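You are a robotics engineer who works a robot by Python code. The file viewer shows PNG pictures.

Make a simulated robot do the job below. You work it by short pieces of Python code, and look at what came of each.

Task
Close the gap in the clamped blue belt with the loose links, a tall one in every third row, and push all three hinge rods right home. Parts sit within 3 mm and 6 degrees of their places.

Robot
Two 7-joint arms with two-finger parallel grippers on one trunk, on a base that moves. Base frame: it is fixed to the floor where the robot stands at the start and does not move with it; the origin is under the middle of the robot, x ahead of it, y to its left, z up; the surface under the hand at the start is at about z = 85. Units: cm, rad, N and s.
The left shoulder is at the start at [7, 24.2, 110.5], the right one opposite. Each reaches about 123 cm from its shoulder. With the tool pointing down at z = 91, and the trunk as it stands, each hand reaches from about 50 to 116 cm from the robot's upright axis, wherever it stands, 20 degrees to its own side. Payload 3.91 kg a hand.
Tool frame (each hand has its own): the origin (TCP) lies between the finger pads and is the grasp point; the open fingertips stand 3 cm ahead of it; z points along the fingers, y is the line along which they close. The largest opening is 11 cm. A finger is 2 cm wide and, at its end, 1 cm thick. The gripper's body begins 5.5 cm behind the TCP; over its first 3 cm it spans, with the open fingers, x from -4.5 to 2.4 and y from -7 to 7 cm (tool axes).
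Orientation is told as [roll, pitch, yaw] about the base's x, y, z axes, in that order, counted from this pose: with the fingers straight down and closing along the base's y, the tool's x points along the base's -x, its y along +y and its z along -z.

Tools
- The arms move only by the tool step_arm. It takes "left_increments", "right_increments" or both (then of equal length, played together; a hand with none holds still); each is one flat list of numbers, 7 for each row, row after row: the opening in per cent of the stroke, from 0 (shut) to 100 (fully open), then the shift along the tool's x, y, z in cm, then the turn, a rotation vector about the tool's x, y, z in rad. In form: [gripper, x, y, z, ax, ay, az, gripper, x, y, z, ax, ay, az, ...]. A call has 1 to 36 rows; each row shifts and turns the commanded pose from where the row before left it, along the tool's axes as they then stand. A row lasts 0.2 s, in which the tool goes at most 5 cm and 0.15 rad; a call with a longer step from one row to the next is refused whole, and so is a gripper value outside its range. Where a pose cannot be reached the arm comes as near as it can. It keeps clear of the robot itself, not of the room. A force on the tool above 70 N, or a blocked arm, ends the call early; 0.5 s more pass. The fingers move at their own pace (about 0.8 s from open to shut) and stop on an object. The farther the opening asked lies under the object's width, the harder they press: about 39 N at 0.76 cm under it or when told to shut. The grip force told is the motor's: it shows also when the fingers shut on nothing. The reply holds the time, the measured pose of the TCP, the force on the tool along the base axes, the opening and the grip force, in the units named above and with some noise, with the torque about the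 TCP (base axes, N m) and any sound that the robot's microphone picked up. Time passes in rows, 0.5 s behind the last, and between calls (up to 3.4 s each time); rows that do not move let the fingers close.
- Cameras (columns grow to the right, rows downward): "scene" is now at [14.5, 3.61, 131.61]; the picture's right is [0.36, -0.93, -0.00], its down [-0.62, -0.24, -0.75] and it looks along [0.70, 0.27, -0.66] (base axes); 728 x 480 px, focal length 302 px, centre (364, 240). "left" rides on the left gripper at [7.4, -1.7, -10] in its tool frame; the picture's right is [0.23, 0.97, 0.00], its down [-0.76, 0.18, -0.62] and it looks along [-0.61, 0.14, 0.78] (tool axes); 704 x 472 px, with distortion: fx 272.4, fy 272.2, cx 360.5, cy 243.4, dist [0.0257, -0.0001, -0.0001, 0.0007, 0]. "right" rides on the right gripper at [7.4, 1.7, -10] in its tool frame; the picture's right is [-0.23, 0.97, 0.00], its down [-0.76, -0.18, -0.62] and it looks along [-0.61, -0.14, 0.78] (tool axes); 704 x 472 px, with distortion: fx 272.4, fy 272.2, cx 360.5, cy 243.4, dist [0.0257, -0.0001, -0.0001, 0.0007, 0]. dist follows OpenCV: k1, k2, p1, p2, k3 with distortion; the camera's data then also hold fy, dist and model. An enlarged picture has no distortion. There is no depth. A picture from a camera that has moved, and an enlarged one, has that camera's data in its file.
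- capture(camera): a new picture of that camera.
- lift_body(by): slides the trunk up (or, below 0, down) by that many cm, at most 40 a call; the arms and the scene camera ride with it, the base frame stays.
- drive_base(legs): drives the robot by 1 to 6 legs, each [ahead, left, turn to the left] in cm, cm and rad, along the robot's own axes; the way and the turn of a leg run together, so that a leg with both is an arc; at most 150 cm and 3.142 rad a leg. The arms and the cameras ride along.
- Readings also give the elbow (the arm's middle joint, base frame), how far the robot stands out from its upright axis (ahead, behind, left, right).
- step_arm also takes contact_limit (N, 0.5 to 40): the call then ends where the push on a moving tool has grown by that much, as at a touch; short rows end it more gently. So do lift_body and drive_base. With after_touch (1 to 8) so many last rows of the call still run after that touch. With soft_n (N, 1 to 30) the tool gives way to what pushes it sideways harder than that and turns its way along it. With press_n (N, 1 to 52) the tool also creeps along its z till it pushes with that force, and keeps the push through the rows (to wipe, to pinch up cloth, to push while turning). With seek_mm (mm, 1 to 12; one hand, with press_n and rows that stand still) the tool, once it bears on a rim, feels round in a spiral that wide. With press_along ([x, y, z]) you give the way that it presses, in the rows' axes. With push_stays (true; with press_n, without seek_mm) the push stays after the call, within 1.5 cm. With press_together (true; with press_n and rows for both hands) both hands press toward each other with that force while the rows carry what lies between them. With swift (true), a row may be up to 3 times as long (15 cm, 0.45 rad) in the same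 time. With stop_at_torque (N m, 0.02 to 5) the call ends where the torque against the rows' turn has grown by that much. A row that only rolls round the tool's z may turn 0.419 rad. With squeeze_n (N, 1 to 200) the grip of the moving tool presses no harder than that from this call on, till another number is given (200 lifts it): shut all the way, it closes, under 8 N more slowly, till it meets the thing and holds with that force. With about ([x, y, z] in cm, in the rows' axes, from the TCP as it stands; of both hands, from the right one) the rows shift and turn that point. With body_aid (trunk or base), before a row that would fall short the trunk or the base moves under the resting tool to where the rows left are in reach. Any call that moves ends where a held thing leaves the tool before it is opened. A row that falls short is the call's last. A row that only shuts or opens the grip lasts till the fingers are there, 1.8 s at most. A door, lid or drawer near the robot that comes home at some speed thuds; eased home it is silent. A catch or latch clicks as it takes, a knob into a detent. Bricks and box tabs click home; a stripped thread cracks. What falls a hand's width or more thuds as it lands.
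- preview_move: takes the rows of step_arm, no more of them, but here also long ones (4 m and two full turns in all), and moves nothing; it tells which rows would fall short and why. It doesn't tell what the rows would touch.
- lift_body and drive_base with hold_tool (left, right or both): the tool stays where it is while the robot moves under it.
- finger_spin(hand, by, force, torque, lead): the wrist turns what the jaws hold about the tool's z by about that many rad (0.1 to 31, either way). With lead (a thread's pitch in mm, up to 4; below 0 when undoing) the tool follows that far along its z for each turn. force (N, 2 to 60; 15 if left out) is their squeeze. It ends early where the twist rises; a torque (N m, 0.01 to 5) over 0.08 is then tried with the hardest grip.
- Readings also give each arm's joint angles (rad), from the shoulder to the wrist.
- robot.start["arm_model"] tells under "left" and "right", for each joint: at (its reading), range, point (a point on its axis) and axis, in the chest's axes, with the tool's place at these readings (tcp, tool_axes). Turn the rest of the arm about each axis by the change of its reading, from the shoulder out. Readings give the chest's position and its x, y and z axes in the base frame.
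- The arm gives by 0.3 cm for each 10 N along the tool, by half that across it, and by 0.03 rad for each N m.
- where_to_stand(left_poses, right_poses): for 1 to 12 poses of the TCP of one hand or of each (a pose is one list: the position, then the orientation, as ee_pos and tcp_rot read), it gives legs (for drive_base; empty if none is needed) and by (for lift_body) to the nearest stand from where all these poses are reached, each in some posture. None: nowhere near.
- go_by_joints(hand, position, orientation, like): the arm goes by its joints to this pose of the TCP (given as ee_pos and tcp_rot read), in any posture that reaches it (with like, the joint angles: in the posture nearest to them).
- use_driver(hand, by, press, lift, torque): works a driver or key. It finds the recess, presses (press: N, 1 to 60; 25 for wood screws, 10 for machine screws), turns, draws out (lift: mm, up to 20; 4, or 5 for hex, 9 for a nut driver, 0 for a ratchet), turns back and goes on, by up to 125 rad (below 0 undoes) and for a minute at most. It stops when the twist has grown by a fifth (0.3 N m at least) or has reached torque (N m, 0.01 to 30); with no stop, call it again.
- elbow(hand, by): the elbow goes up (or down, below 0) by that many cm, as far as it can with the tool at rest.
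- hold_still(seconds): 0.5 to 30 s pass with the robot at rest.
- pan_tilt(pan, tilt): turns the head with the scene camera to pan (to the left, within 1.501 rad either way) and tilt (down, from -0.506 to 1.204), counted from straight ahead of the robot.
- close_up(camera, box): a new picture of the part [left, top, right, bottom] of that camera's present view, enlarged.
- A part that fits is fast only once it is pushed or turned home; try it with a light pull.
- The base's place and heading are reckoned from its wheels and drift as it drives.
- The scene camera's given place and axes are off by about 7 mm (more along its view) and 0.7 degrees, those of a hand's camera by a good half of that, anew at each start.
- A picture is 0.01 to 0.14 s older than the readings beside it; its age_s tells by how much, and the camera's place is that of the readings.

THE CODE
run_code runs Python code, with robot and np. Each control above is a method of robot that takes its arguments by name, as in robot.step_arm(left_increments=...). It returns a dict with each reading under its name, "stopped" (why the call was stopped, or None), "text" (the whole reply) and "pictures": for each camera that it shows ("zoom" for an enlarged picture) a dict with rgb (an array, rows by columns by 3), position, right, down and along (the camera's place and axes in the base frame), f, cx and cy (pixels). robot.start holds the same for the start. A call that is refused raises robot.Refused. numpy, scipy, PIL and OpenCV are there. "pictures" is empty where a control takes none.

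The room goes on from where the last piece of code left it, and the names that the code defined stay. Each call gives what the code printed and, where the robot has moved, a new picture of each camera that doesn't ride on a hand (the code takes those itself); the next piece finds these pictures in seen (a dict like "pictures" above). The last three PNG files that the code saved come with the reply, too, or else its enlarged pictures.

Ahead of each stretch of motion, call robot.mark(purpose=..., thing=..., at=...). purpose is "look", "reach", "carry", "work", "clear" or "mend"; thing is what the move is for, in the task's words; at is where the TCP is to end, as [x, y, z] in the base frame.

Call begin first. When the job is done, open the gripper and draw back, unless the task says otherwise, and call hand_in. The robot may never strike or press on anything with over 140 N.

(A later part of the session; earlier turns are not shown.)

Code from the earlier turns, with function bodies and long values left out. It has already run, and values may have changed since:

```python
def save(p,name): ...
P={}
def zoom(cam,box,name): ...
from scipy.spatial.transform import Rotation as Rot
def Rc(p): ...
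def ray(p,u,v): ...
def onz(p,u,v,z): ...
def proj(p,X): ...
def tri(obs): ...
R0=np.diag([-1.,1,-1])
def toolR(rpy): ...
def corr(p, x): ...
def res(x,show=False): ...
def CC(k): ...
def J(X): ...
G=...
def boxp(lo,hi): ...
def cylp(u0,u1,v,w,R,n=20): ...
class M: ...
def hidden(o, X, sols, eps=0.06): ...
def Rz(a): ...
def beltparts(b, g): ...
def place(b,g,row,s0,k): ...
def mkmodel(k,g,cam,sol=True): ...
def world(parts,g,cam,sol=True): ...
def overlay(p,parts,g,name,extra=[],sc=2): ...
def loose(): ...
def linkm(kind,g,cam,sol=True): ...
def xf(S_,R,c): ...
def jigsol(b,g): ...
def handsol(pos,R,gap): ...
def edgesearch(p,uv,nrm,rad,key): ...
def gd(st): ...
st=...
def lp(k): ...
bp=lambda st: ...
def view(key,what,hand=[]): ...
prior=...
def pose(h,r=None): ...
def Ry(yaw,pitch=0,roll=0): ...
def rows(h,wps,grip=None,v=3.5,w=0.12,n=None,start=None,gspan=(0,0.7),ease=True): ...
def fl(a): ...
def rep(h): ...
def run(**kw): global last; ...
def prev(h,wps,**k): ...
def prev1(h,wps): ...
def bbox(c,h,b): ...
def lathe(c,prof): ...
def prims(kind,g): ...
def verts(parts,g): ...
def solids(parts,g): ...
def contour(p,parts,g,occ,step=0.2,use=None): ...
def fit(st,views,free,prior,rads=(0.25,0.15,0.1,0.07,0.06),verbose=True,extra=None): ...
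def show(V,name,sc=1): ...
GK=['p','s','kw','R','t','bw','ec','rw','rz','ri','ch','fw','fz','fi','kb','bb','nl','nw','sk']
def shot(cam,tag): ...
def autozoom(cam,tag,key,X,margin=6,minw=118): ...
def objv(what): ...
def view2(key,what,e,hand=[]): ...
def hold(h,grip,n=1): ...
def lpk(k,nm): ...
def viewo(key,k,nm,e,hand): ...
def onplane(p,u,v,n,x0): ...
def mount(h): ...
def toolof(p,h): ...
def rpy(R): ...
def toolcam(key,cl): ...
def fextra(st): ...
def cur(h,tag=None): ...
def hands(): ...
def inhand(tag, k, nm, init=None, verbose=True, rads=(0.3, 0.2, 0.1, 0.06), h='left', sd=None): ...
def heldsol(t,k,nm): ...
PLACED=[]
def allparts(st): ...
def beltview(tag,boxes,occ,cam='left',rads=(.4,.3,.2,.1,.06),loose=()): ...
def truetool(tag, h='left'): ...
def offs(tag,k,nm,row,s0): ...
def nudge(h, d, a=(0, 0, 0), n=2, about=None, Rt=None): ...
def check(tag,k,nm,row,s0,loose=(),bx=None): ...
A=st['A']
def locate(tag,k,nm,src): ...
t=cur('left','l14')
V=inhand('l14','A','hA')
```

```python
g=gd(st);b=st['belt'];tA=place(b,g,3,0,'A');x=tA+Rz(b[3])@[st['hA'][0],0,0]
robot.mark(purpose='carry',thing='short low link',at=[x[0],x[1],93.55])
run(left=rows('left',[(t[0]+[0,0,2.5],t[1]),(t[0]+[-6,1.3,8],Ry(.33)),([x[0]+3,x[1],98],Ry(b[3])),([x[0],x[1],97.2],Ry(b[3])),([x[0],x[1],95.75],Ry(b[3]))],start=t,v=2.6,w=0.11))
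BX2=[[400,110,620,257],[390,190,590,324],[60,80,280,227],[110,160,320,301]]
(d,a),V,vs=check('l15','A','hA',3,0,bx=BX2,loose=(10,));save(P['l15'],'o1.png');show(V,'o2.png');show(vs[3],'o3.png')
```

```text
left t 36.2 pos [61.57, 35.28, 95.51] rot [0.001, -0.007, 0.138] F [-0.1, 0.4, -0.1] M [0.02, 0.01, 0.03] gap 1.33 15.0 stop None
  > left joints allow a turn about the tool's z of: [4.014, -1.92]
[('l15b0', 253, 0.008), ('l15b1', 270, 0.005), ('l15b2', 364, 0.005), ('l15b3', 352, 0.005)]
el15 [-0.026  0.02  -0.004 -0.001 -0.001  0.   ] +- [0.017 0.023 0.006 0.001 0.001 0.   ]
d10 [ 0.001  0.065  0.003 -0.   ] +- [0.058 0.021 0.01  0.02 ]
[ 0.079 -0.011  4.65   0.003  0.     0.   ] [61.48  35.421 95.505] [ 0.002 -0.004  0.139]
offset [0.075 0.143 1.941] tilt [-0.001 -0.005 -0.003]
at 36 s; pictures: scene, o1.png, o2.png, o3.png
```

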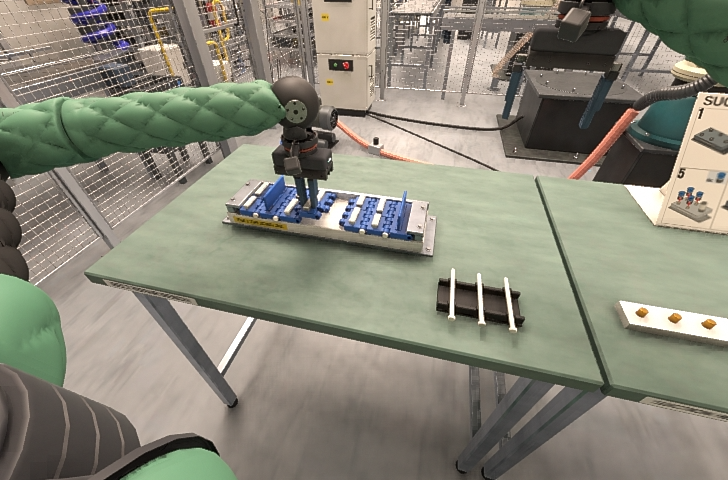

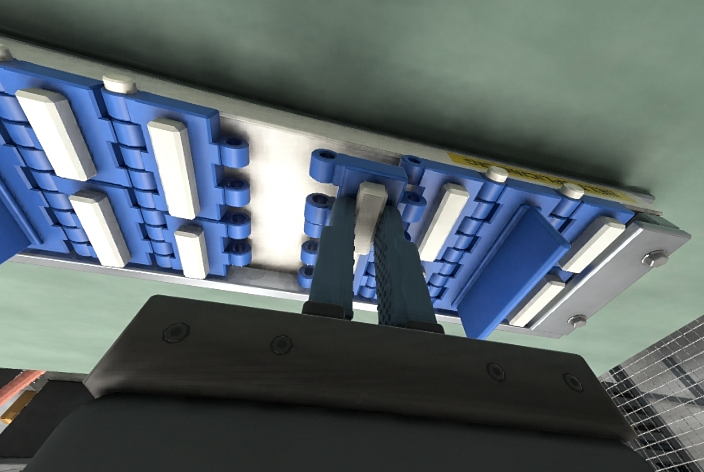

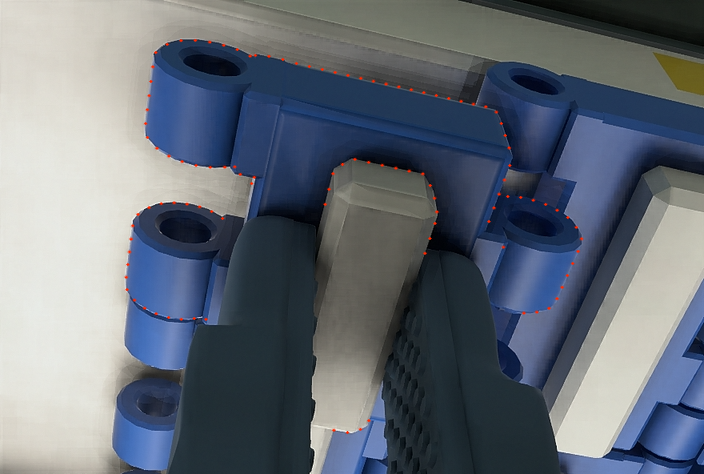

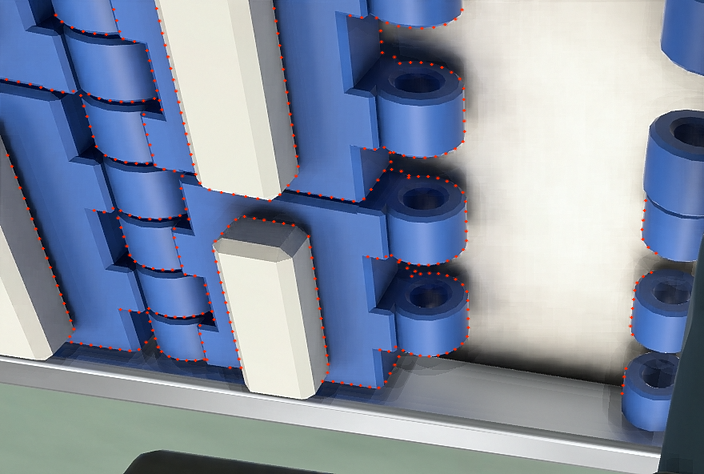

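```python
run(left=nudge('left',[-.07,-.15,-.25],[0,.003,.002],n=2,about=st['hA'][:3]))
(d,a),V,vs=check('l16','A','hA',3,0,bx=BX2);show(V,'o1.png')
```

```text
left t 36.9 pos [61.4, 35.13, 95.36] rot [0.001, -0.007, 0.138] F [0.8, 0.5, -0.9] M [0.01, -0.04, 0.01] gap 1.33 15.1 stop None
  > left joints allow a turn about the tool's z of: [4.014, -1.92]
[('l16b0', 243, 0.009), ('l16b1', 274, 0.005), ('l16b2', 353, 0.005), ('l16b3', 325, 0.004)]
el16 [-0.003 -0.004  0.083  0.    -0.001 -0.001] +- [0.017 0.023 0.006 0.001 0.001 0.   ]
[ 0.081 -0.01   4.648  0.002  0.001  0.   ] [61.359 35.115 95.4  ] [ 0.003 -0.006  0.138]
offset [-0.069 -0.114  1.745] tilt [-0.001 -0.006 -0.003]
at 37 s; pictures: scene, o1.png
```

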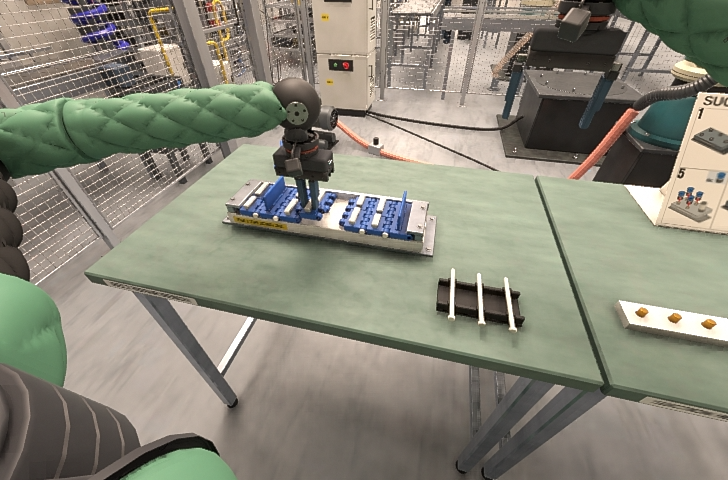

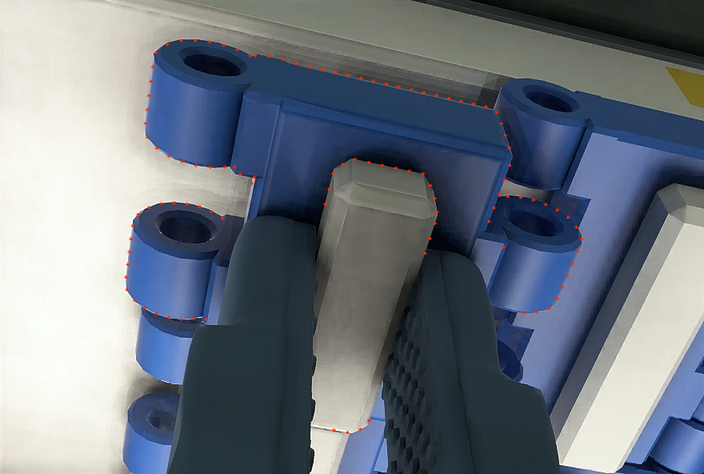

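```python
run(left=np.vstack([nudge('left',[.05,.06,-.12],n=1),nudge('left',[0,0,-1.85],n=8)]),contact_limit=3)
(d,a),V,vs=check('l17','A','hA',3,0,bx=BX2);show(V,'o1.png')
```

```text
left t 39.5 pos [61.55, 35.22, 93.52] rot [0.001, -0.007, 0.137] F [0.2, 0.5, -0.2] M [-0.05, 0.01, -0.01] gap 1.33 15.3 stop stopped in row 9 (left hand): the force on the tool changed by as much as was asked; the commanded pose now lies on the row's line, as far along as the tool got
  > left joints allow a turn about the tool's z of: [4.014, -1.92]
  > stopped in row 9 (left hand): the force on the tool changed by as much as was asked; the commanded pose now lies on the row's line, as far along as the tool got
[('l17b0', 186, 0.01), ('l17b1', 241, 0.004), ('l17b2', 242, 0.004), ('l17b3', 248, 0.005)]
el17 [ 0.103  0.068  0.034 -0.001 -0.002 -0.001] +- [0.021 0.027 0.006 0.002 0.001 0.   ]
[ 0.07  -0.01   4.65   0.001 -0.003  0.003] [61.417 35.084 93.524] [ 0.003 -0.005  0.139]
offset [ 0.007 -0.054 -0.043] tilt [ 0.    -0.009 -0.006]
at 40 s; pictures: scene, o1.png
```

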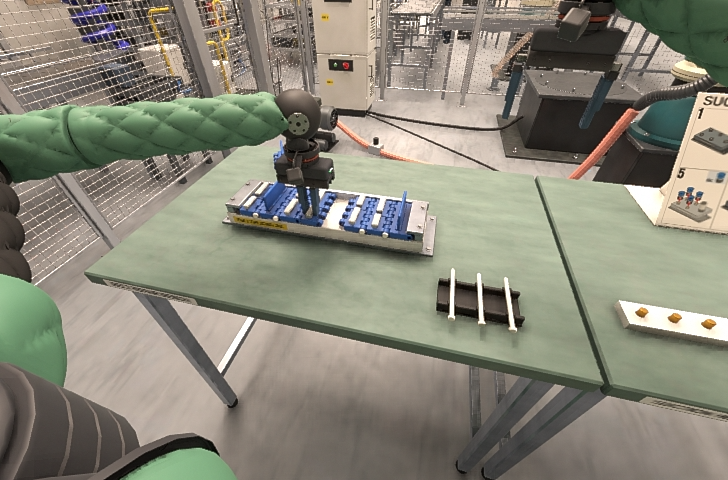

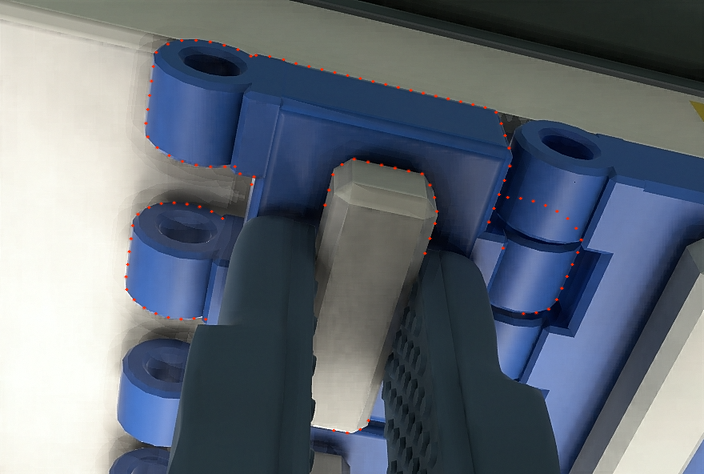

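```python
run(left=nudge('left',[0,.08,0],[0,0,.004],n=1))
t=cur('left');robot.mark(purpose='clear',thing='short low link',at=[t[0][0],t[0][1],98])
run(left=hold('left',23,1))
PLACED.append(('A',3,0));st['d11']=np.array([0,.02,0,0.])
T_=st['T'];robot.mark(purpose='reach',thing='tall link',at=[T_[0],T_[1],91.0])
t=cur('left')
run(left=rows('left',[(t[0]+[0,0,2.4],t[1]),(t[0]+[4,2.5,6],Ry(.2)),([T_[0]-5,T_[1]-4.5,99],Ry(T_[2]-.05)),([T_[0],T_[1],96],Ry(T_[2])),([T_[0],T_[1],94.3],Ry(T_[2]))],start=t,v=3.0))
t=cur('left','l18');print(t[0],rpy(t[1]))
V,tt=locate('l18','T','T2','T');show(V,'o1.png')
zoom('scene',[270,180,390,259],'s18');save(P['s18'],'o2.png')
```

```text
left t 39.8 pos [61.55, 35.23, 93.52] rot [0.001, -0.007, 0.138] F [-0.1, -0.3, -0.1] M [-0.01, 0.02, 0.0] gap 1.33 15.4 stop None
  > left joints allow a turn about the tool's z of: [4.014, -1.92]
left t 40.6 pos [61.65, 35.35, 93.55] rot [-0.001, -0.006, 0.149] F [0.3, 0.2, 0.2] M [0.01, -0.02, 0.0] gap 2.53 0.1 stop None
  > left joints allow a turn about the tool's z of: [4.014, -1.92]
left t 44.5 pos [89.2, 61.23, 94.38] rot [0.001, -0.001, 0.62] F [-0.6, 0.2, 0.1] M [-0.03, -0.02, -0.02] gap 2.53 0.1 stop None
  > left joints allow a turn about the tool's z of: [3.665, -2.094]
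[89.093 61.348 94.409] [-0.    -0.001  0.621]
[('l18T', 318, 0.007)]
T2 [88.87  61.312  0.624] +- [0.007 0.007 0.002]
[('l18T', 317, 0.007)]
T2 [88.858 61.312  0.623] +- [0.157 0.156 0.003]
el18 [ 0.    -0.004  0.005  0.     0.     0.   ] +- [0.15  0.12  0.099 0.003 0.002 0.003]
part in tool [0.216 0.1   9.525] yaw diff 0.0023462086650286595
at 44 s; pictures: scene, o1.png, s18.png, o2.png
```

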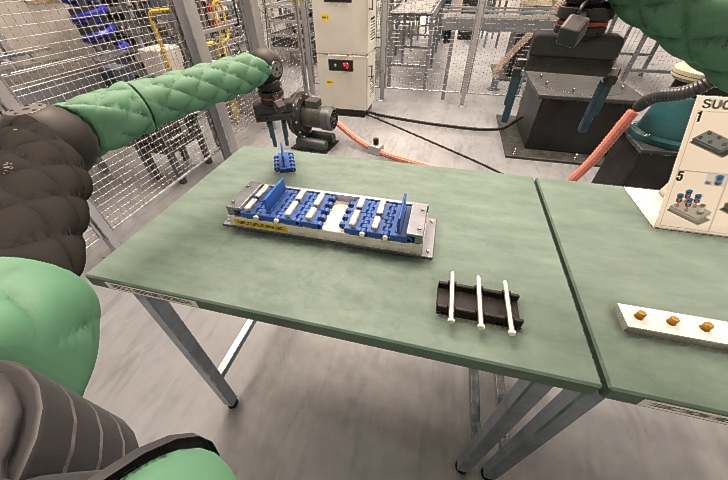

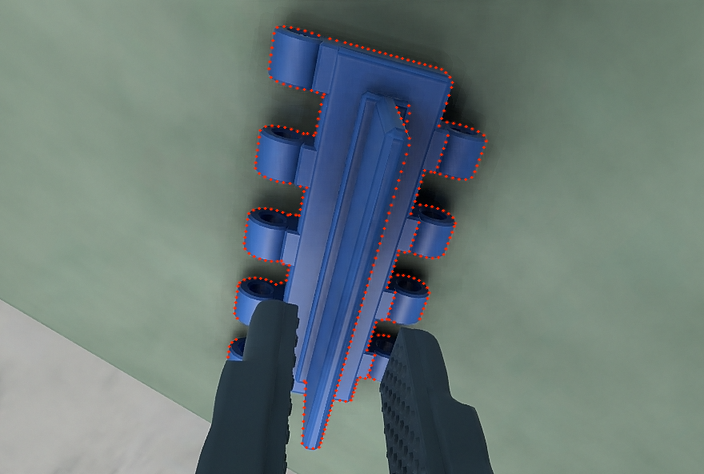

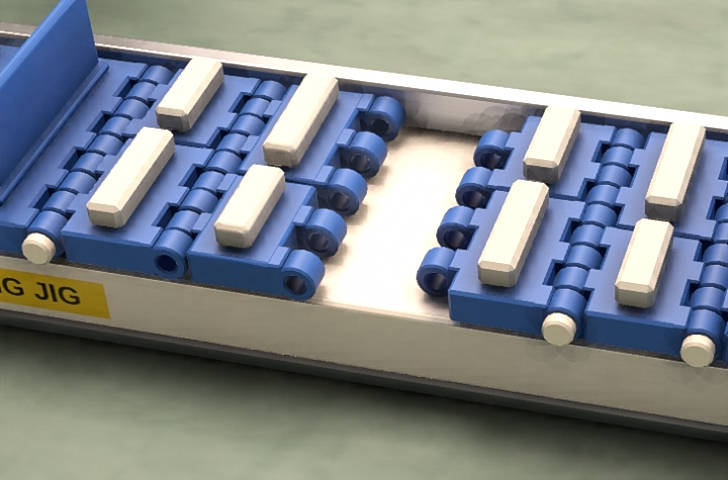

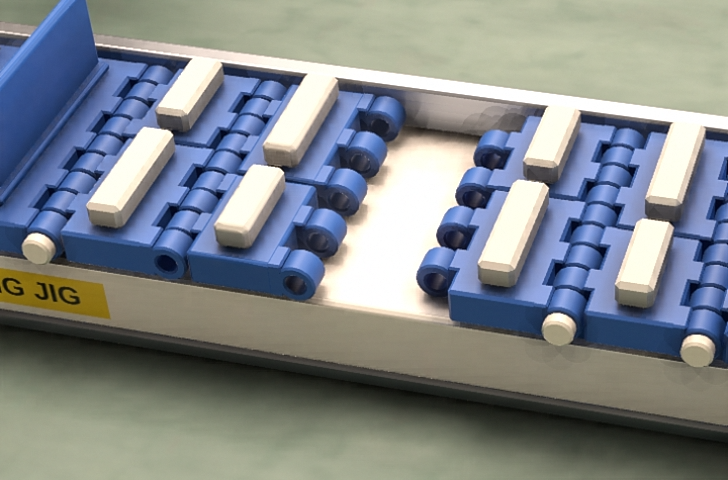

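```python
d_=np.array([.216,.1,3.5]);run(left=np.array([[20,*(d_*f),0,0,.002*-f] for f in(.25,.4,.25,.1)]))
run(left=hold('left',0,2),squeeze_n=20)
t=cur('left','l19');print(t[0]);V=inhand('l19','T','hT',init=[0,0,6.0,0,0,0]);show(V,'o1.png')
```

```text
left t 45.6 pos [88.89, 61.23, 90.86] rot [0.001, 0.001, 0.62] F [-0.5, -0.2, -0.1] M [0.03, -0.01, 0.0] gap 2.21 0.0 stop None
  > left joints allow a turn about the tool's z of: [3.84, -2.094]
left t 48.1 pos [88.85, 61.22, 90.9] rot [0.006, 0.005, 0.621] F [-0.4, -0.8, 0.0] M [0.01, 0.01, -0.02] gap 0.58 20.4 stop None
  > left joints allow a turn about the tool's z of: [3.84, -2.094]
[88.822 61.207 90.899]
[('l19hT', 234, 0.007)]
hT [-0.107 -0.012  5.934  0.002 -0.004 -0.   ] +- [0.017 0.011 0.034 0.004 0.006 0.002]
at 48 s; pictures: scene, o1.png
```

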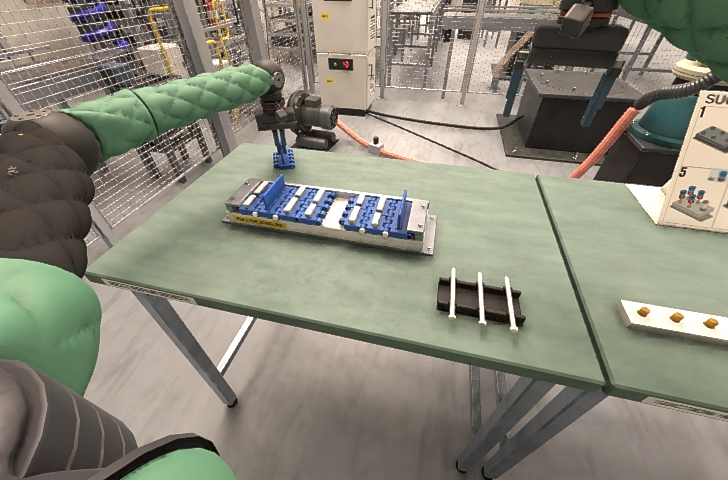

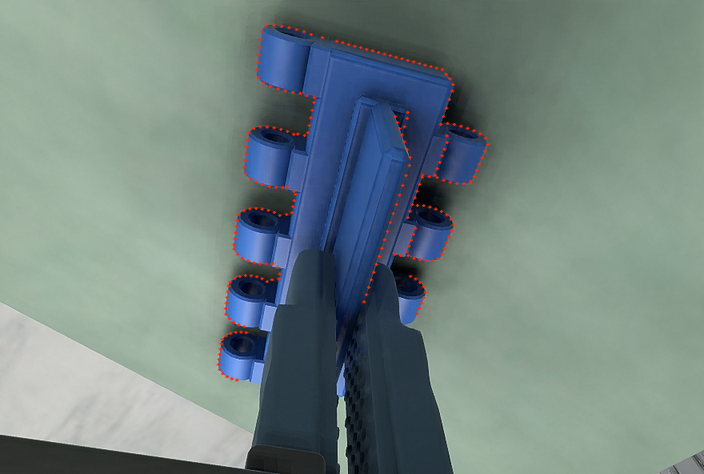

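```python
g=gd(st);b=st['belt'];tT=place(b,g,4,0,'T');x=tT+Rz(b[3])@[st['hT'][0],0,0]
robot.mark(purpose='carry',thing='tall link',at=[x[0],x[1],94.9])
run(left=rows('left',[(t[0]+[0,0,2.5],t[1]),([82,48,100],Ry(.43)),([x[0]+3,x[1]+2,100],Ry(b[3]+.02)),([x[0],x[1],98.8],Ry(b[3])),([x[0],x[1],97.35],Ry(b[3]))],start=t,v=2.8,w=0.11))
BX3=[[380,40,600,187],[380,150,590,291],[130,10,350,157],[130,120,340,261]]
(d,a),V,vs=check('l20','T','hT',4,0,bx=BX3,loose=(10,11));save(P['l20'],'o1.png');show(vs[0],'o2.png');show(vs[1],'o3.png')
```

```text
left t 52.1 pos [65.32, 30.67, 97.22] rot [0.001, -0.001, 0.144] F [-0.7, -0.4, -1.3] M [0.01, -0.03, 0.02] gap 0.58 19.7 stop None
  > left joints allow a turn about the tool's z of: [4.014, -1.745]
[('l20b0', 237, 0.005), ('l20b1', 513, 0.004), ('l20b2', 346, 0.006), ('l20b3', 463, 0.004)]
el20 [ 0.056  0.07   0.068  0.001 -0.001 -0.001] +- [0.019 0.023 0.007 0.001 0.001 0.   ]
d10 [ 0.012  0.035  0.004 -0.001] +- [0.022 0.015 0.006 0.02 ]
d11 [-0.014 -0.031  0.002 -0.005] +- [0.01  0.013 0.004 0.019]
[-0.094 -0.025  5.902  0.001  0.001  0.   ] [65.149 30.636 97.243] [ 0.    -0.     0.144]
offset [-0.022  0.03   2.388] tilt [-0.003  0.001  0.002]
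at 52 s; pictures: scene, o1.png, o2.png, o3.png
```

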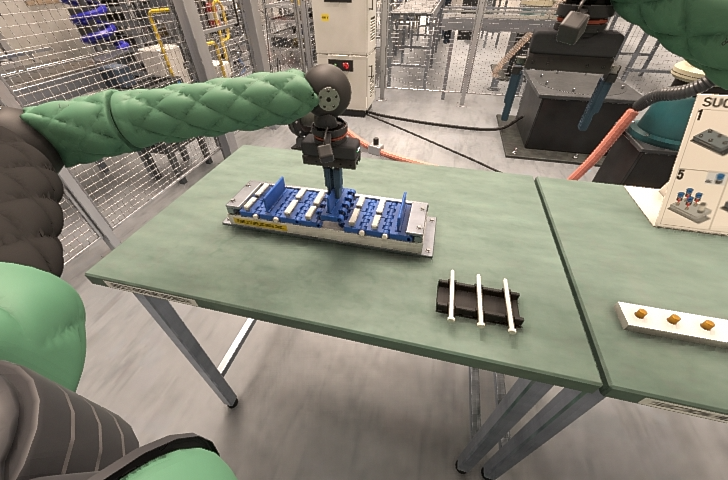

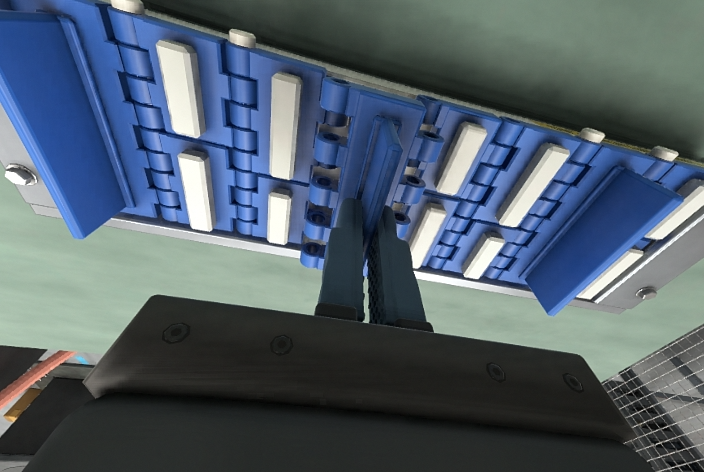

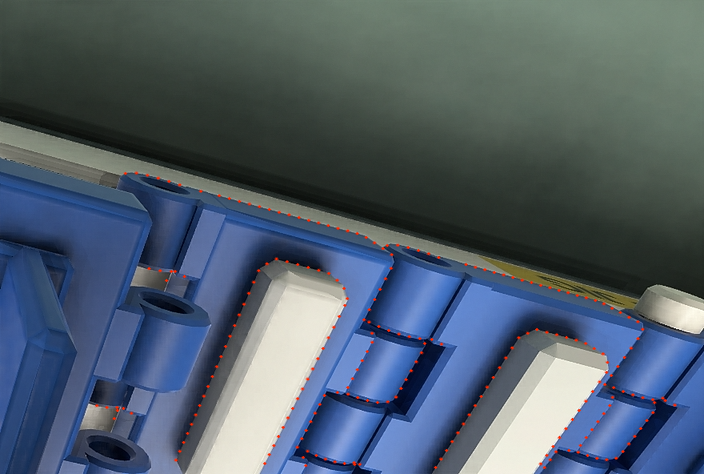

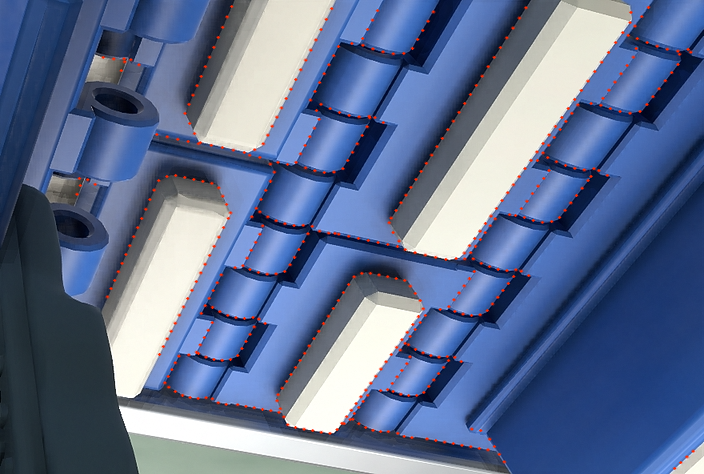

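```python
run(left=np.vstack([nudge('left',[.01,-.03,-.3],n=1),nudge('left',[0,0,-2.35],n=10)]),contact_limit=3)
(d,a),V,vs=check('l21','T','hT',4,0,bx=BX3,loose=(10,11));save(P['l21'],'o1.png');show(V,'o2.png')
```

```text
left t 54.1 pos [65.34, 30.55, 95.9] rot [0.001, 0.001, 0.143] F [0.3, 0.9, -1.8] M [0.04, 0.03, 0.06] gap 0.58 20.4 stop stopped in row 8 (left hand): the force on the tool changed by as much as was asked; the commanded pose now lies on the row's line, as far along as the tool got
  > left joints allow a turn about the tool's z of: [4.014, -1.745]
  > stopped in row 8 (left hand): the force on the tool changed by as much as was asked; the commanded pose now lies on the row's line, as far along as the tool got
[('l21b0', 196, 0.004), ('l21b1', 489, 0.005), ('l21b2', 275, 0.007), ('l21b3', 451, 0.004)]
el21 [ 0.023 -0.044  0.022  0.     0.     0.   ] +- [0.019 0.023 0.007 0.001 0.001 0.   ]
d10 [ 0.015  0.028  0.004 -0.002] +- [0.023 0.016 0.006 0.02 ]
d11 [-0.013 -0.037  0.002 -0.005] +- [0.01  0.014 0.004 0.018]
[-0.086 -0.02   5.903  0.     0.002  0.002] [65.346 30.541 96.013] [ 0.001 -0.002  0.142]
offset [ 0.047 -0.119  1.123] tilt [ 0.001  0.    -0.001]
at 54 s; pictures: scene, o1.png, o2.png
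```

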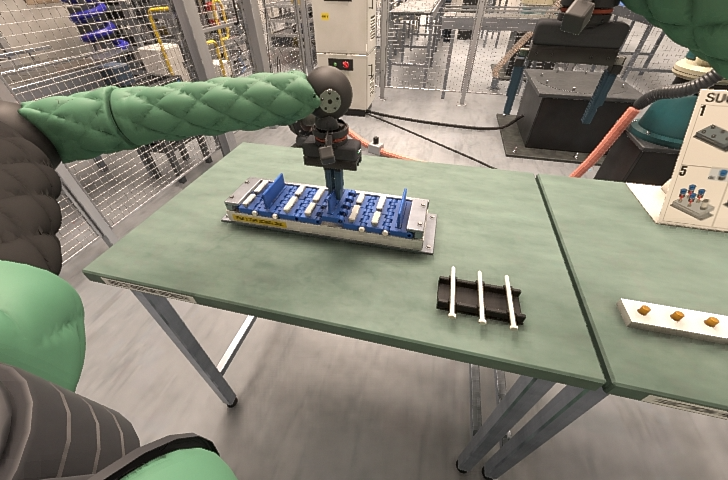

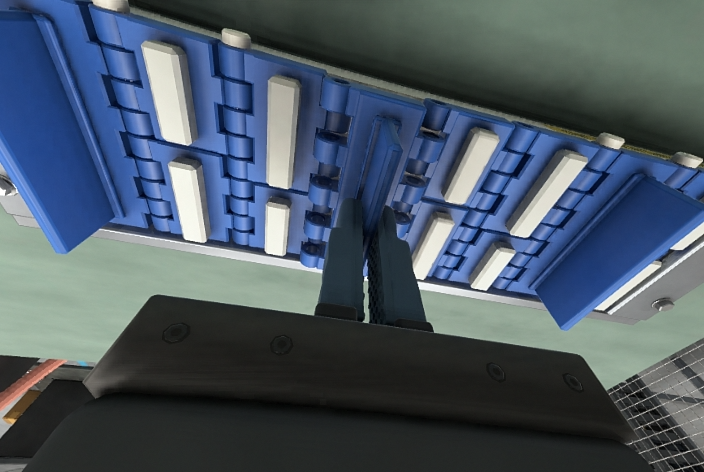

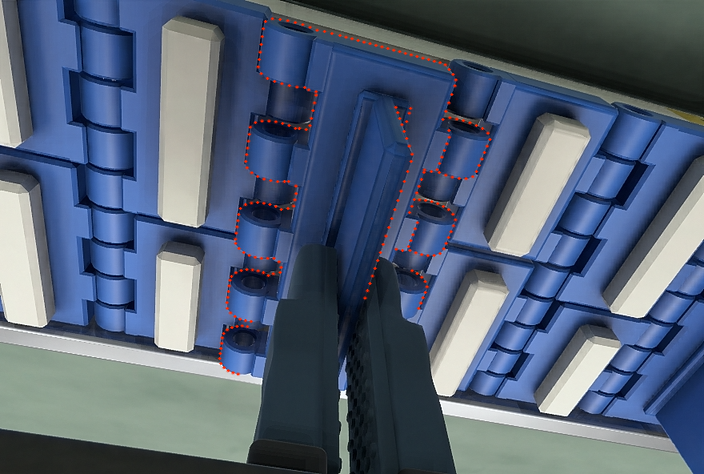

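```python
run(left=np.vstack([nudge('left',[-.04,.13,0],n=1),nudge('left',[0,0,-1.35],n=7)]),contact_limit=4)
(d,a),V,vs=check('l22','T','hT',4,0,bx=BX3,loose=(10,11));save(P['l22'],'o1.png');show(V,'o2.png')
```

```text
left t 56.1 pos [65.25, 30.75, 94.78] rot [-0.001, 0.001, 0.143] F [0.3, 0.1, 1.5] M [-0.03, 0.06, 0.01] gap 0.58 20.2 stop None
  > left joints allow a turn about the tool's z of: [4.014, -1.745]
[('l22b0', 156, 0.005), ('l22b1', 425, 0.004), ('l22b2', 219, 0.008), ('l22b3', 442, 0.005)]
el22 [ 0.014  0.078 -0.017  0.    -0.001 -0.   ] +- [0.017 0.025 0.007 0.001 0.001 0.   ]
d10 [-0.009  0.03  -0.001 -0.002] +- [0.025 0.018 0.007 0.02 ]
d11 [-0.013 -0.024  0.001 -0.004] +- [0.011 0.014 0.004 0.018]
[-0.089 -0.019  5.918  0.002  0.001  0.   ] [65.163 30.704 94.748] [0.001 0.    0.144]
offset [-0.036  0.054 -0.048] tilt [-0.002  0.001  0.001]
at 56 s; pictures: scene, o1.png, o2.png
```

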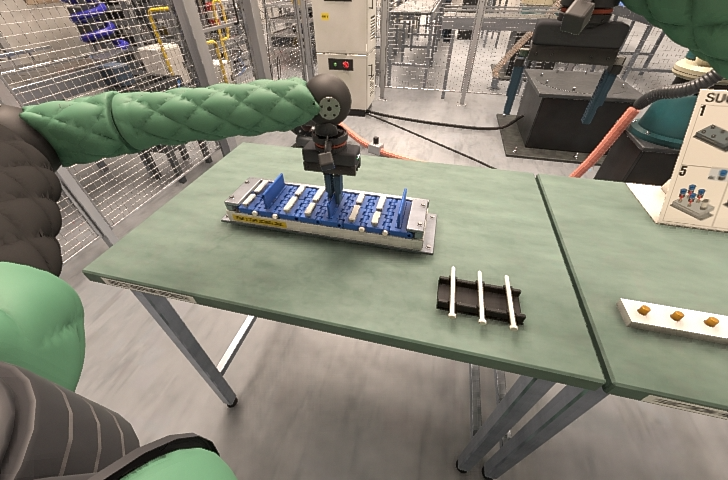

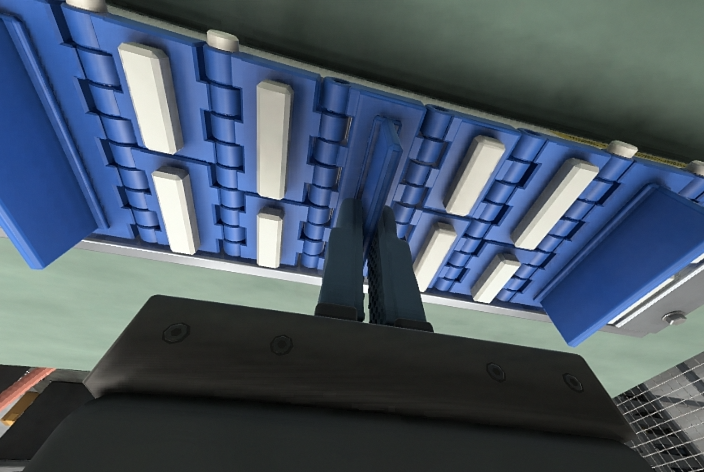

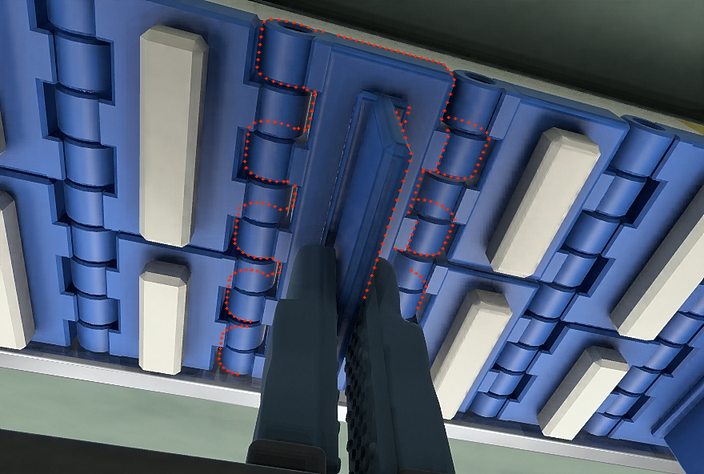

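```python
PLACED.append(('T',4,0));st['d12']=np.array([-.03,.05,0,0.])
cS=corr(P['sRod'],st['cs']);cL=corr(P['l0rod'],st['cl']+st['e0']);save(P['sRod'],'o3.png')
# rough points from the first enlargement (box 425,260..535,333 was replaced): use the raw scene picture
c0=corr(robot.start['pictures']['scene'],st['cs'])
Xt,e=tri([(c0,453.3,268.5),(cL,133,443)]);print(Xt,e)
for i,(tip,head) in enumerate([((453.3,268.5),(452,317.7)),((479.2,272.8),(482,323.5)),((505.8,277.2),(513,329.4))]):
    a=onz(c0,*tip,Xt[2]);h_=onz(c0,*head,Xt[2]);u=(a-h_)/np.linalg.norm(a-h_);print(a,h_,np.linalg.norm(a-h_),np.arctan2(u[1],u[0]))
    st['R%d'%i]=np.r_[(h_+u*.4)[:2],np.arctan2(u[1],u[0])]
st['zr']=np.array([Xt[2]]);RK=['rl','tl','tr','rr','hr','hl'];st['rg']=np.array([11.5,.6,.15,.38,.68,.55])
def gd(st):
    g=dict(G);g.update(zip(GK,st['g']));g.update(zip(RK,st['rg']));return g
rodp=lambda st:[('R',np.r_[st['R%d'%i][:2],st['zr']],Rz(st['R%d'%i][2]),'R%d'%i) for i in range(3)]
dep=['R0','R1','R2','zr','rg']
vr=[dict(key='sRod',cam=lambda st:cS,parts=rodp,occ=lambda st:[],deps=dep),dict(key='l0rod',cam=lambda st:cL,parts=rodp,occ=lambda st:[],deps=dep)]
prior['rg']=(st['rg'].copy(),[.5,.1,.05,.05,.1,.1])
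fit(st,vr,dep,prior,rads=(.4,.3,.2,.12,.08));show(vr[0],'o1.png',2);show(vr[1],'o2.png')
```

```text
[59.075  2.053 87.282] [0.04, 0.04]
[59.13   2.035 87.282] [47.403  0.343 87.282] 11.848267782327584 0.14337504897814493
[59.84  -2.928 87.282] [48.114 -4.587 87.282] 11.842510651093532 0.14060507533518848
[60.552 -7.876 87.282] [48.843 -9.51  87.282] 11.822638871397075 0.1386326301837554
[('sRod', 328, 0.006), ('l0rod', 60, 0.019)]
R0 [47.626  0.411  0.142] +- [0.042 0.013 0.002]
R1 [48.328 -4.537  0.142] +- [0.042 0.014 0.002]
R2 [49.032 -9.482  0.142] +- [0.04  0.014 0.002]
zr [87.255] +- [0.02]
rg [11.576  0.531  0.143  0.353  0.6    0.549] +- [0.061 0.069 0.033 0.004 0.016 0.045]
at 56 s; pictures: o3.png, o1.png, o2.png
```

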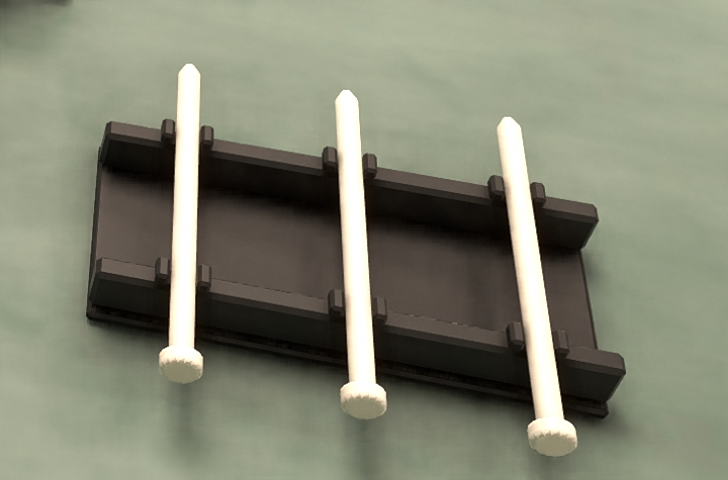

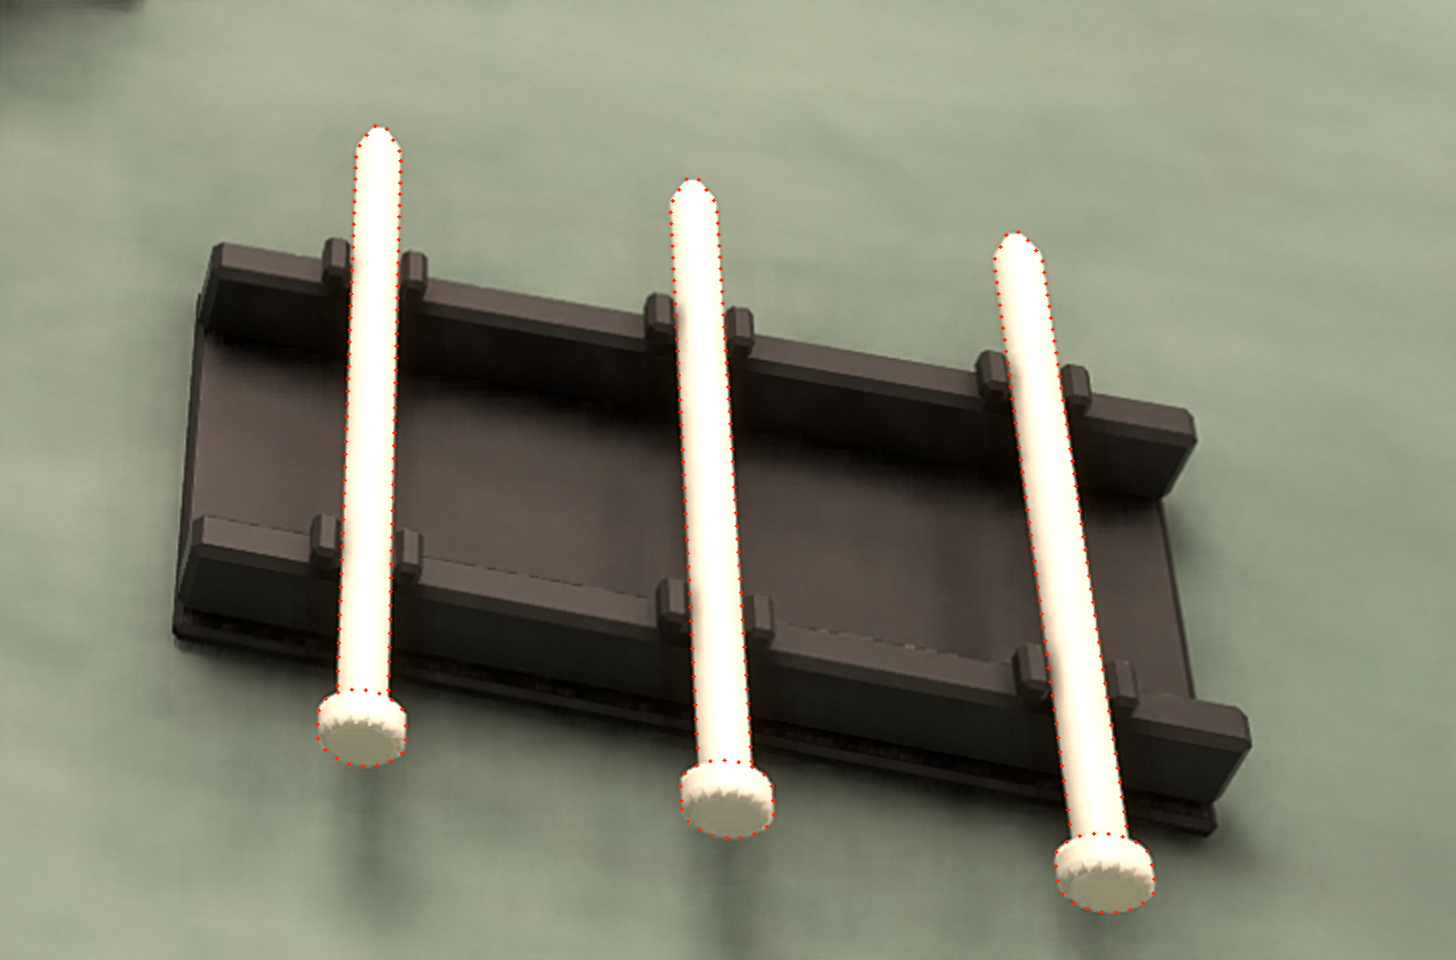

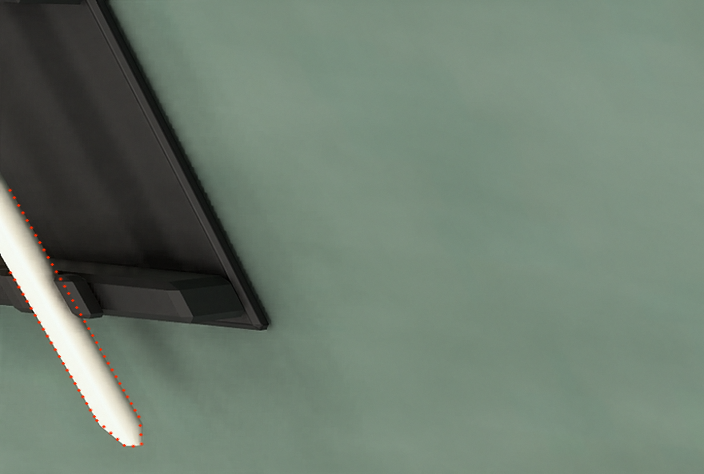

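```python
b=st['belt'];Rb=Rz(b[3]);EX,EY=Rb[:,0],Rb[:,1];g=gd(st)
for uv in[(110,269),(103,259),(89,317),(165,259),(112,122),(107,135)]:
    print(uv,[(Rb.T@(onz(cS,*uv,z)-np.r_[st['R0'][:2],0])) for z in(86.9,85.0)])
def hole(i): return np.array(b[:3])+Rb@[-(4*g['s']+g['kw']/2),-i*g['p'],g['t']/2]
print([hole(i) for i in range(3)])
for h in('right','left'):
    w=[]
    for i in range(3):
        r0=np.r_[st['R%d'%i][:2],88.95]+EX*1.15;w+=[(r0+[0,0,8],Ry(.142)),(r0,Ry(.142)),(r0+[0,0,6],Ry(.142)),(hole(i)-EX*11.5+[0,0,1.7],Ry(.142)),(hole(i)-EX*1.5+[0,0,1.7],Ry(.142))]
    prev1(h,w)
```

```text
(110, 269) [array([ 2.896,  2.079, 86.9  ]), array([ 4.396,  1.85 , 85.   ])]
(103, 259) [array([ 3.221,  2.304, 86.9  ]), array([ 4.735,  2.084, 85.   ])]
(89, 317) [array([ 1.008,  2.589, 86.9  ]), array([ 2.43 ,  2.381, 85.   ])]
(165, 259) [array([ 3.655,  0.484, 86.9  ]), array([ 5.187,  0.187, 85.   ])]
(112, 122) [array([ 8.81,  2.32, 86.9 ]), array([10.558,  2.1  , 85.   ])]
(107, 135) [array([ 8.214,  2.448, 86.9  ]), array([ 9.937,  2.234, 85.   ])]
[array([58.525, 37.389, 89.726]), array([59.241, 32.361, 89.726]), array([59.958, 27.333, 89.726])]
right hand would fall short: row 5, 6, 7, 8, 9, 10, 11, 12, 13, 14, 15 (row 5: the arm would meet the other arm; short by 6.8 cm and 0.0 rad; the last pose is in reach with the trunk moved by 15.0 cm; with body_aid the robot looks for a place from which the rows are in reach)
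every row is in reach
at 56 s; pictures: scene
```

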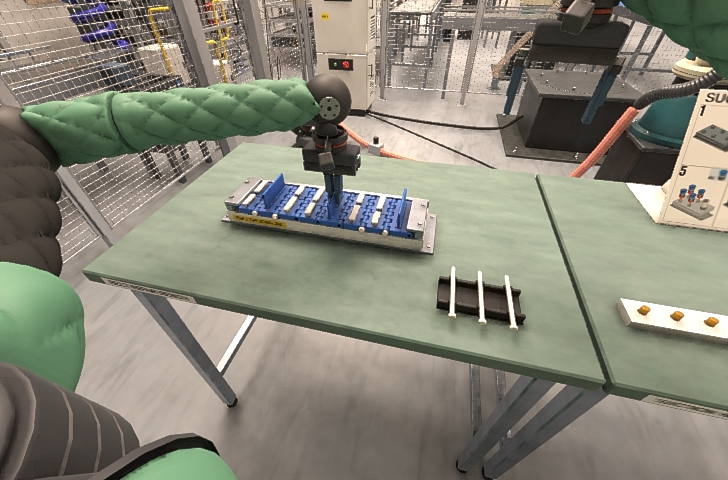

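```python
Robs=Rz(b[3]-np.pi/2)@Rot.from_euler('y',-0.17).as_matrix()@R0
camobs=hole(0)-EX*2.5+EY*27+[0,0,31];Tobs=camobs-Robs@mount('left')[0];print(Tobs,rpy(Robs),Robs[:,2])
pp=dict(P['l0']);pp['position']=camobs;pp['right'],pp['down'],pp['along']=mount('left')[1]@Robs.T
print(proj(pp,np.array([hole(0),hole(2),hole(2)-EX*13,hole(2)+EX*12])))
t=cur('left')
wl=[(t[0]+[0,0,4.5],t[1]),(t[0]+[-2,6,11],Ry(-.2)),(Tobs,Robs)]
prev('left',wl,start=t)
```

```text
[ 55.208  55.133 112.119] [-0.    -0.17  -1.429] [ 0.024 -0.167 -0.986]
[[344.369 208.909]
 [334.014 251.243]
 [258.302 237.985]
 [398.742 262.61 ]]
every row is in reach
at 56 s; pictures: scene
```

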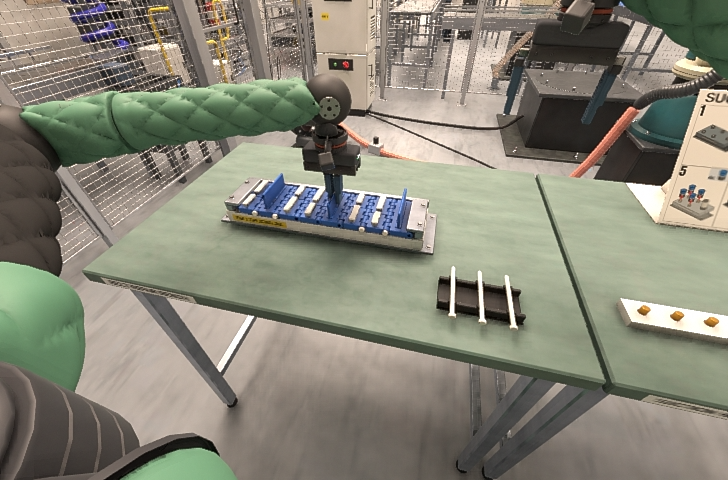

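```python
Tobs=Tobs-EX*1.5
robot.mark(purpose='clear',thing='tall link',at=[float(x) for x in Tobs])
run(left=hold('left',22,1))
t=cur('left');wl=[(t[0]+[0,0,4.5],t[1]),(t[0]+[-2,6,11],Ry(-.2)),(Tobs,Robs)]
run(left=rows('left',wl,start=t,grip=100,gspan=(.25,.8),v=3.2,w=.13))
t=cur('left','l23');print(t[0],rpy(t[1]));save(P['l23'],'o1.png')
BXo=[[320,150,450,237],[310,215,440,302]]
vs=beltview('l23',BXo,hands(),loose=(10,11,12));show(vs[0],'o2.png');show(vs[1],'o3.png')
w=[]
for i in range(3):
    r0=np.r_[st['R%d'%i][:2],88.95]+EX*1.15;w+=[(r0+[0,0,8],Ry(.142)),(r0,Ry(.142)),(r0+[0,0,6],Ry(.142)),(hole(i)-EX*11.5+[0,0,1.7],Ry(.142)),(hole(i)-EX*1.2+[0,0,1.7],Ry(.142))]
prev1('right',w)
```

```text
left t 57.6 pos [65.36, 30.74, 94.69] rot [-0.001, -0.002, 0.144] F [0.0, -0.2, 0.1] M [-0.01, 0.0, 0.01] gap 2.49 0.0 stop None
  > left joints allow a turn about the tool's z of: [4.014, -1.745]
left t 61.2 pos [53.73, 55.0, 111.8] rot [0.001, -0.17, -1.429] F [-0.1, -0.1, 1.0] M [-0.01, -0.04, -0.01] gap 10.97 0.1 stop None
  > left joints allow a turn about the tool's z of: [2.094, -3.84]
[ 53.668  54.905 111.795] [ 0.001 -0.17  -1.427]
[('l23b0', 607, 0.006), ('l23b1', 973, 0.008)]
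el23 [ 0.118 -0.024 -0.04  -0.001 -0.     0.   ] +- [0.039 0.033 0.027 0.001 0.001 0.001]
d10 [-0.007  0.116 -0.    -0.004] +- [0.016 0.025 0.005 0.02 ]
d11 [-0.008  0.078  0.002 -0.001] +- [0.01  0.027 0.005 0.02 ]
d12 [-0.03   0.042  0.004  0.004] +- [0.013 0.028 0.004 0.019]
every row is in reach
at 61 s; pictures: scene, o1.png, o2.png, o3.png
```

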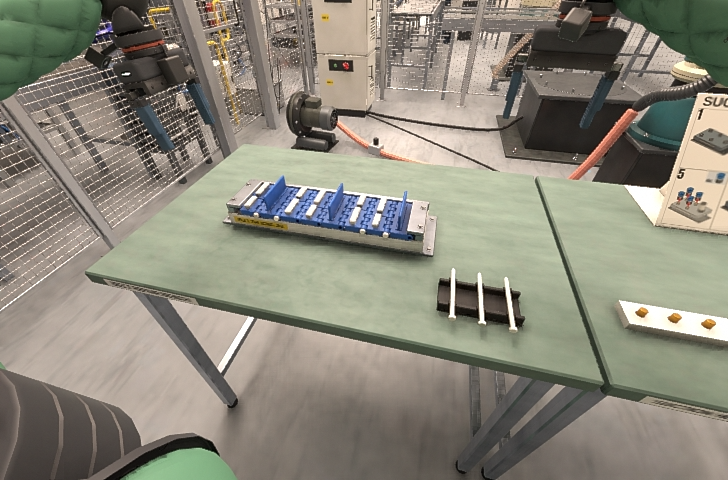

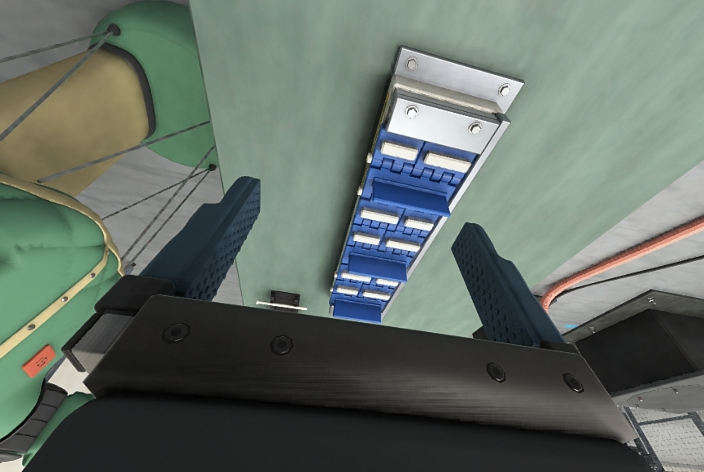

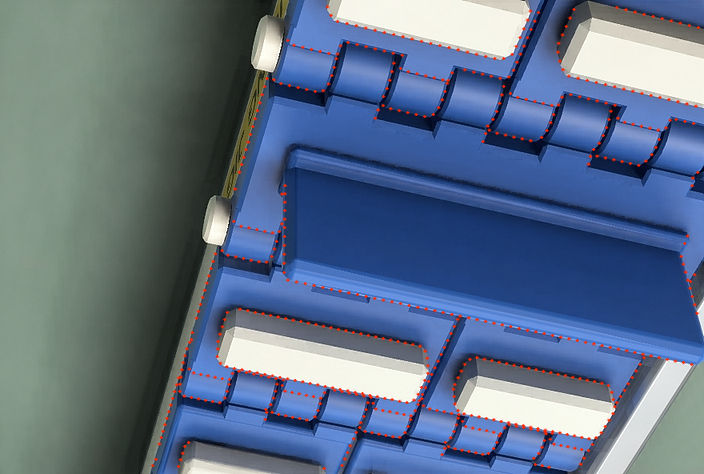

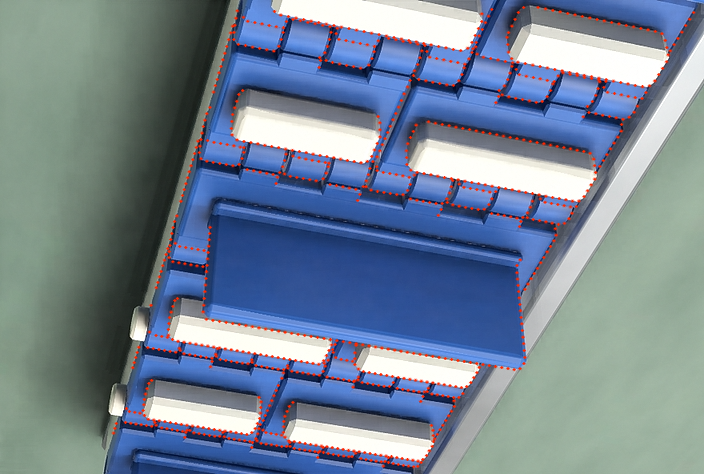

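```python
cur('right','r1');zoom('right',[170,170,290,250],'r1f1');zoom('right',[425,135,545,215],'r1f2')
r0=np.r_[st['R0'][:2],88.9]+EX*1.2
robot.mark(purpose='reach',thing='first hinge rod',at=[float(x) for x in r0])
run(right=rows('right',[(r0+[3,-.8,11],Ry(.13)),(r0+[0,0,3.6],Ry(.142))],start=cur('right'),grip=22,v=3.5))
t=cur('right','r2');print(t[0],rpy(t[1]));zoom('right',[275,130,445,244],'r2f');save(P['r1f1'],'o1.png');save(P['r1f2'],'o2.png');save(P['r2f'],'o3.png')
```

```text
right t 64.4 pos [48.7, 0.69, 92.33] rot [-0.002, -0.001, 0.135] F [-0.8, -0.6, 0.2] M [-0.01, -0.01, 0.0] gap 2.52 0.0 stop None
  > right joints allow a turn about the tool's z of: [4.538, -1.396]
[48.83   0.646 92.538] [-0.002  0.001  0.136]
at 64 s; pictures: scene, o1.png, o2.png, o3.png
```

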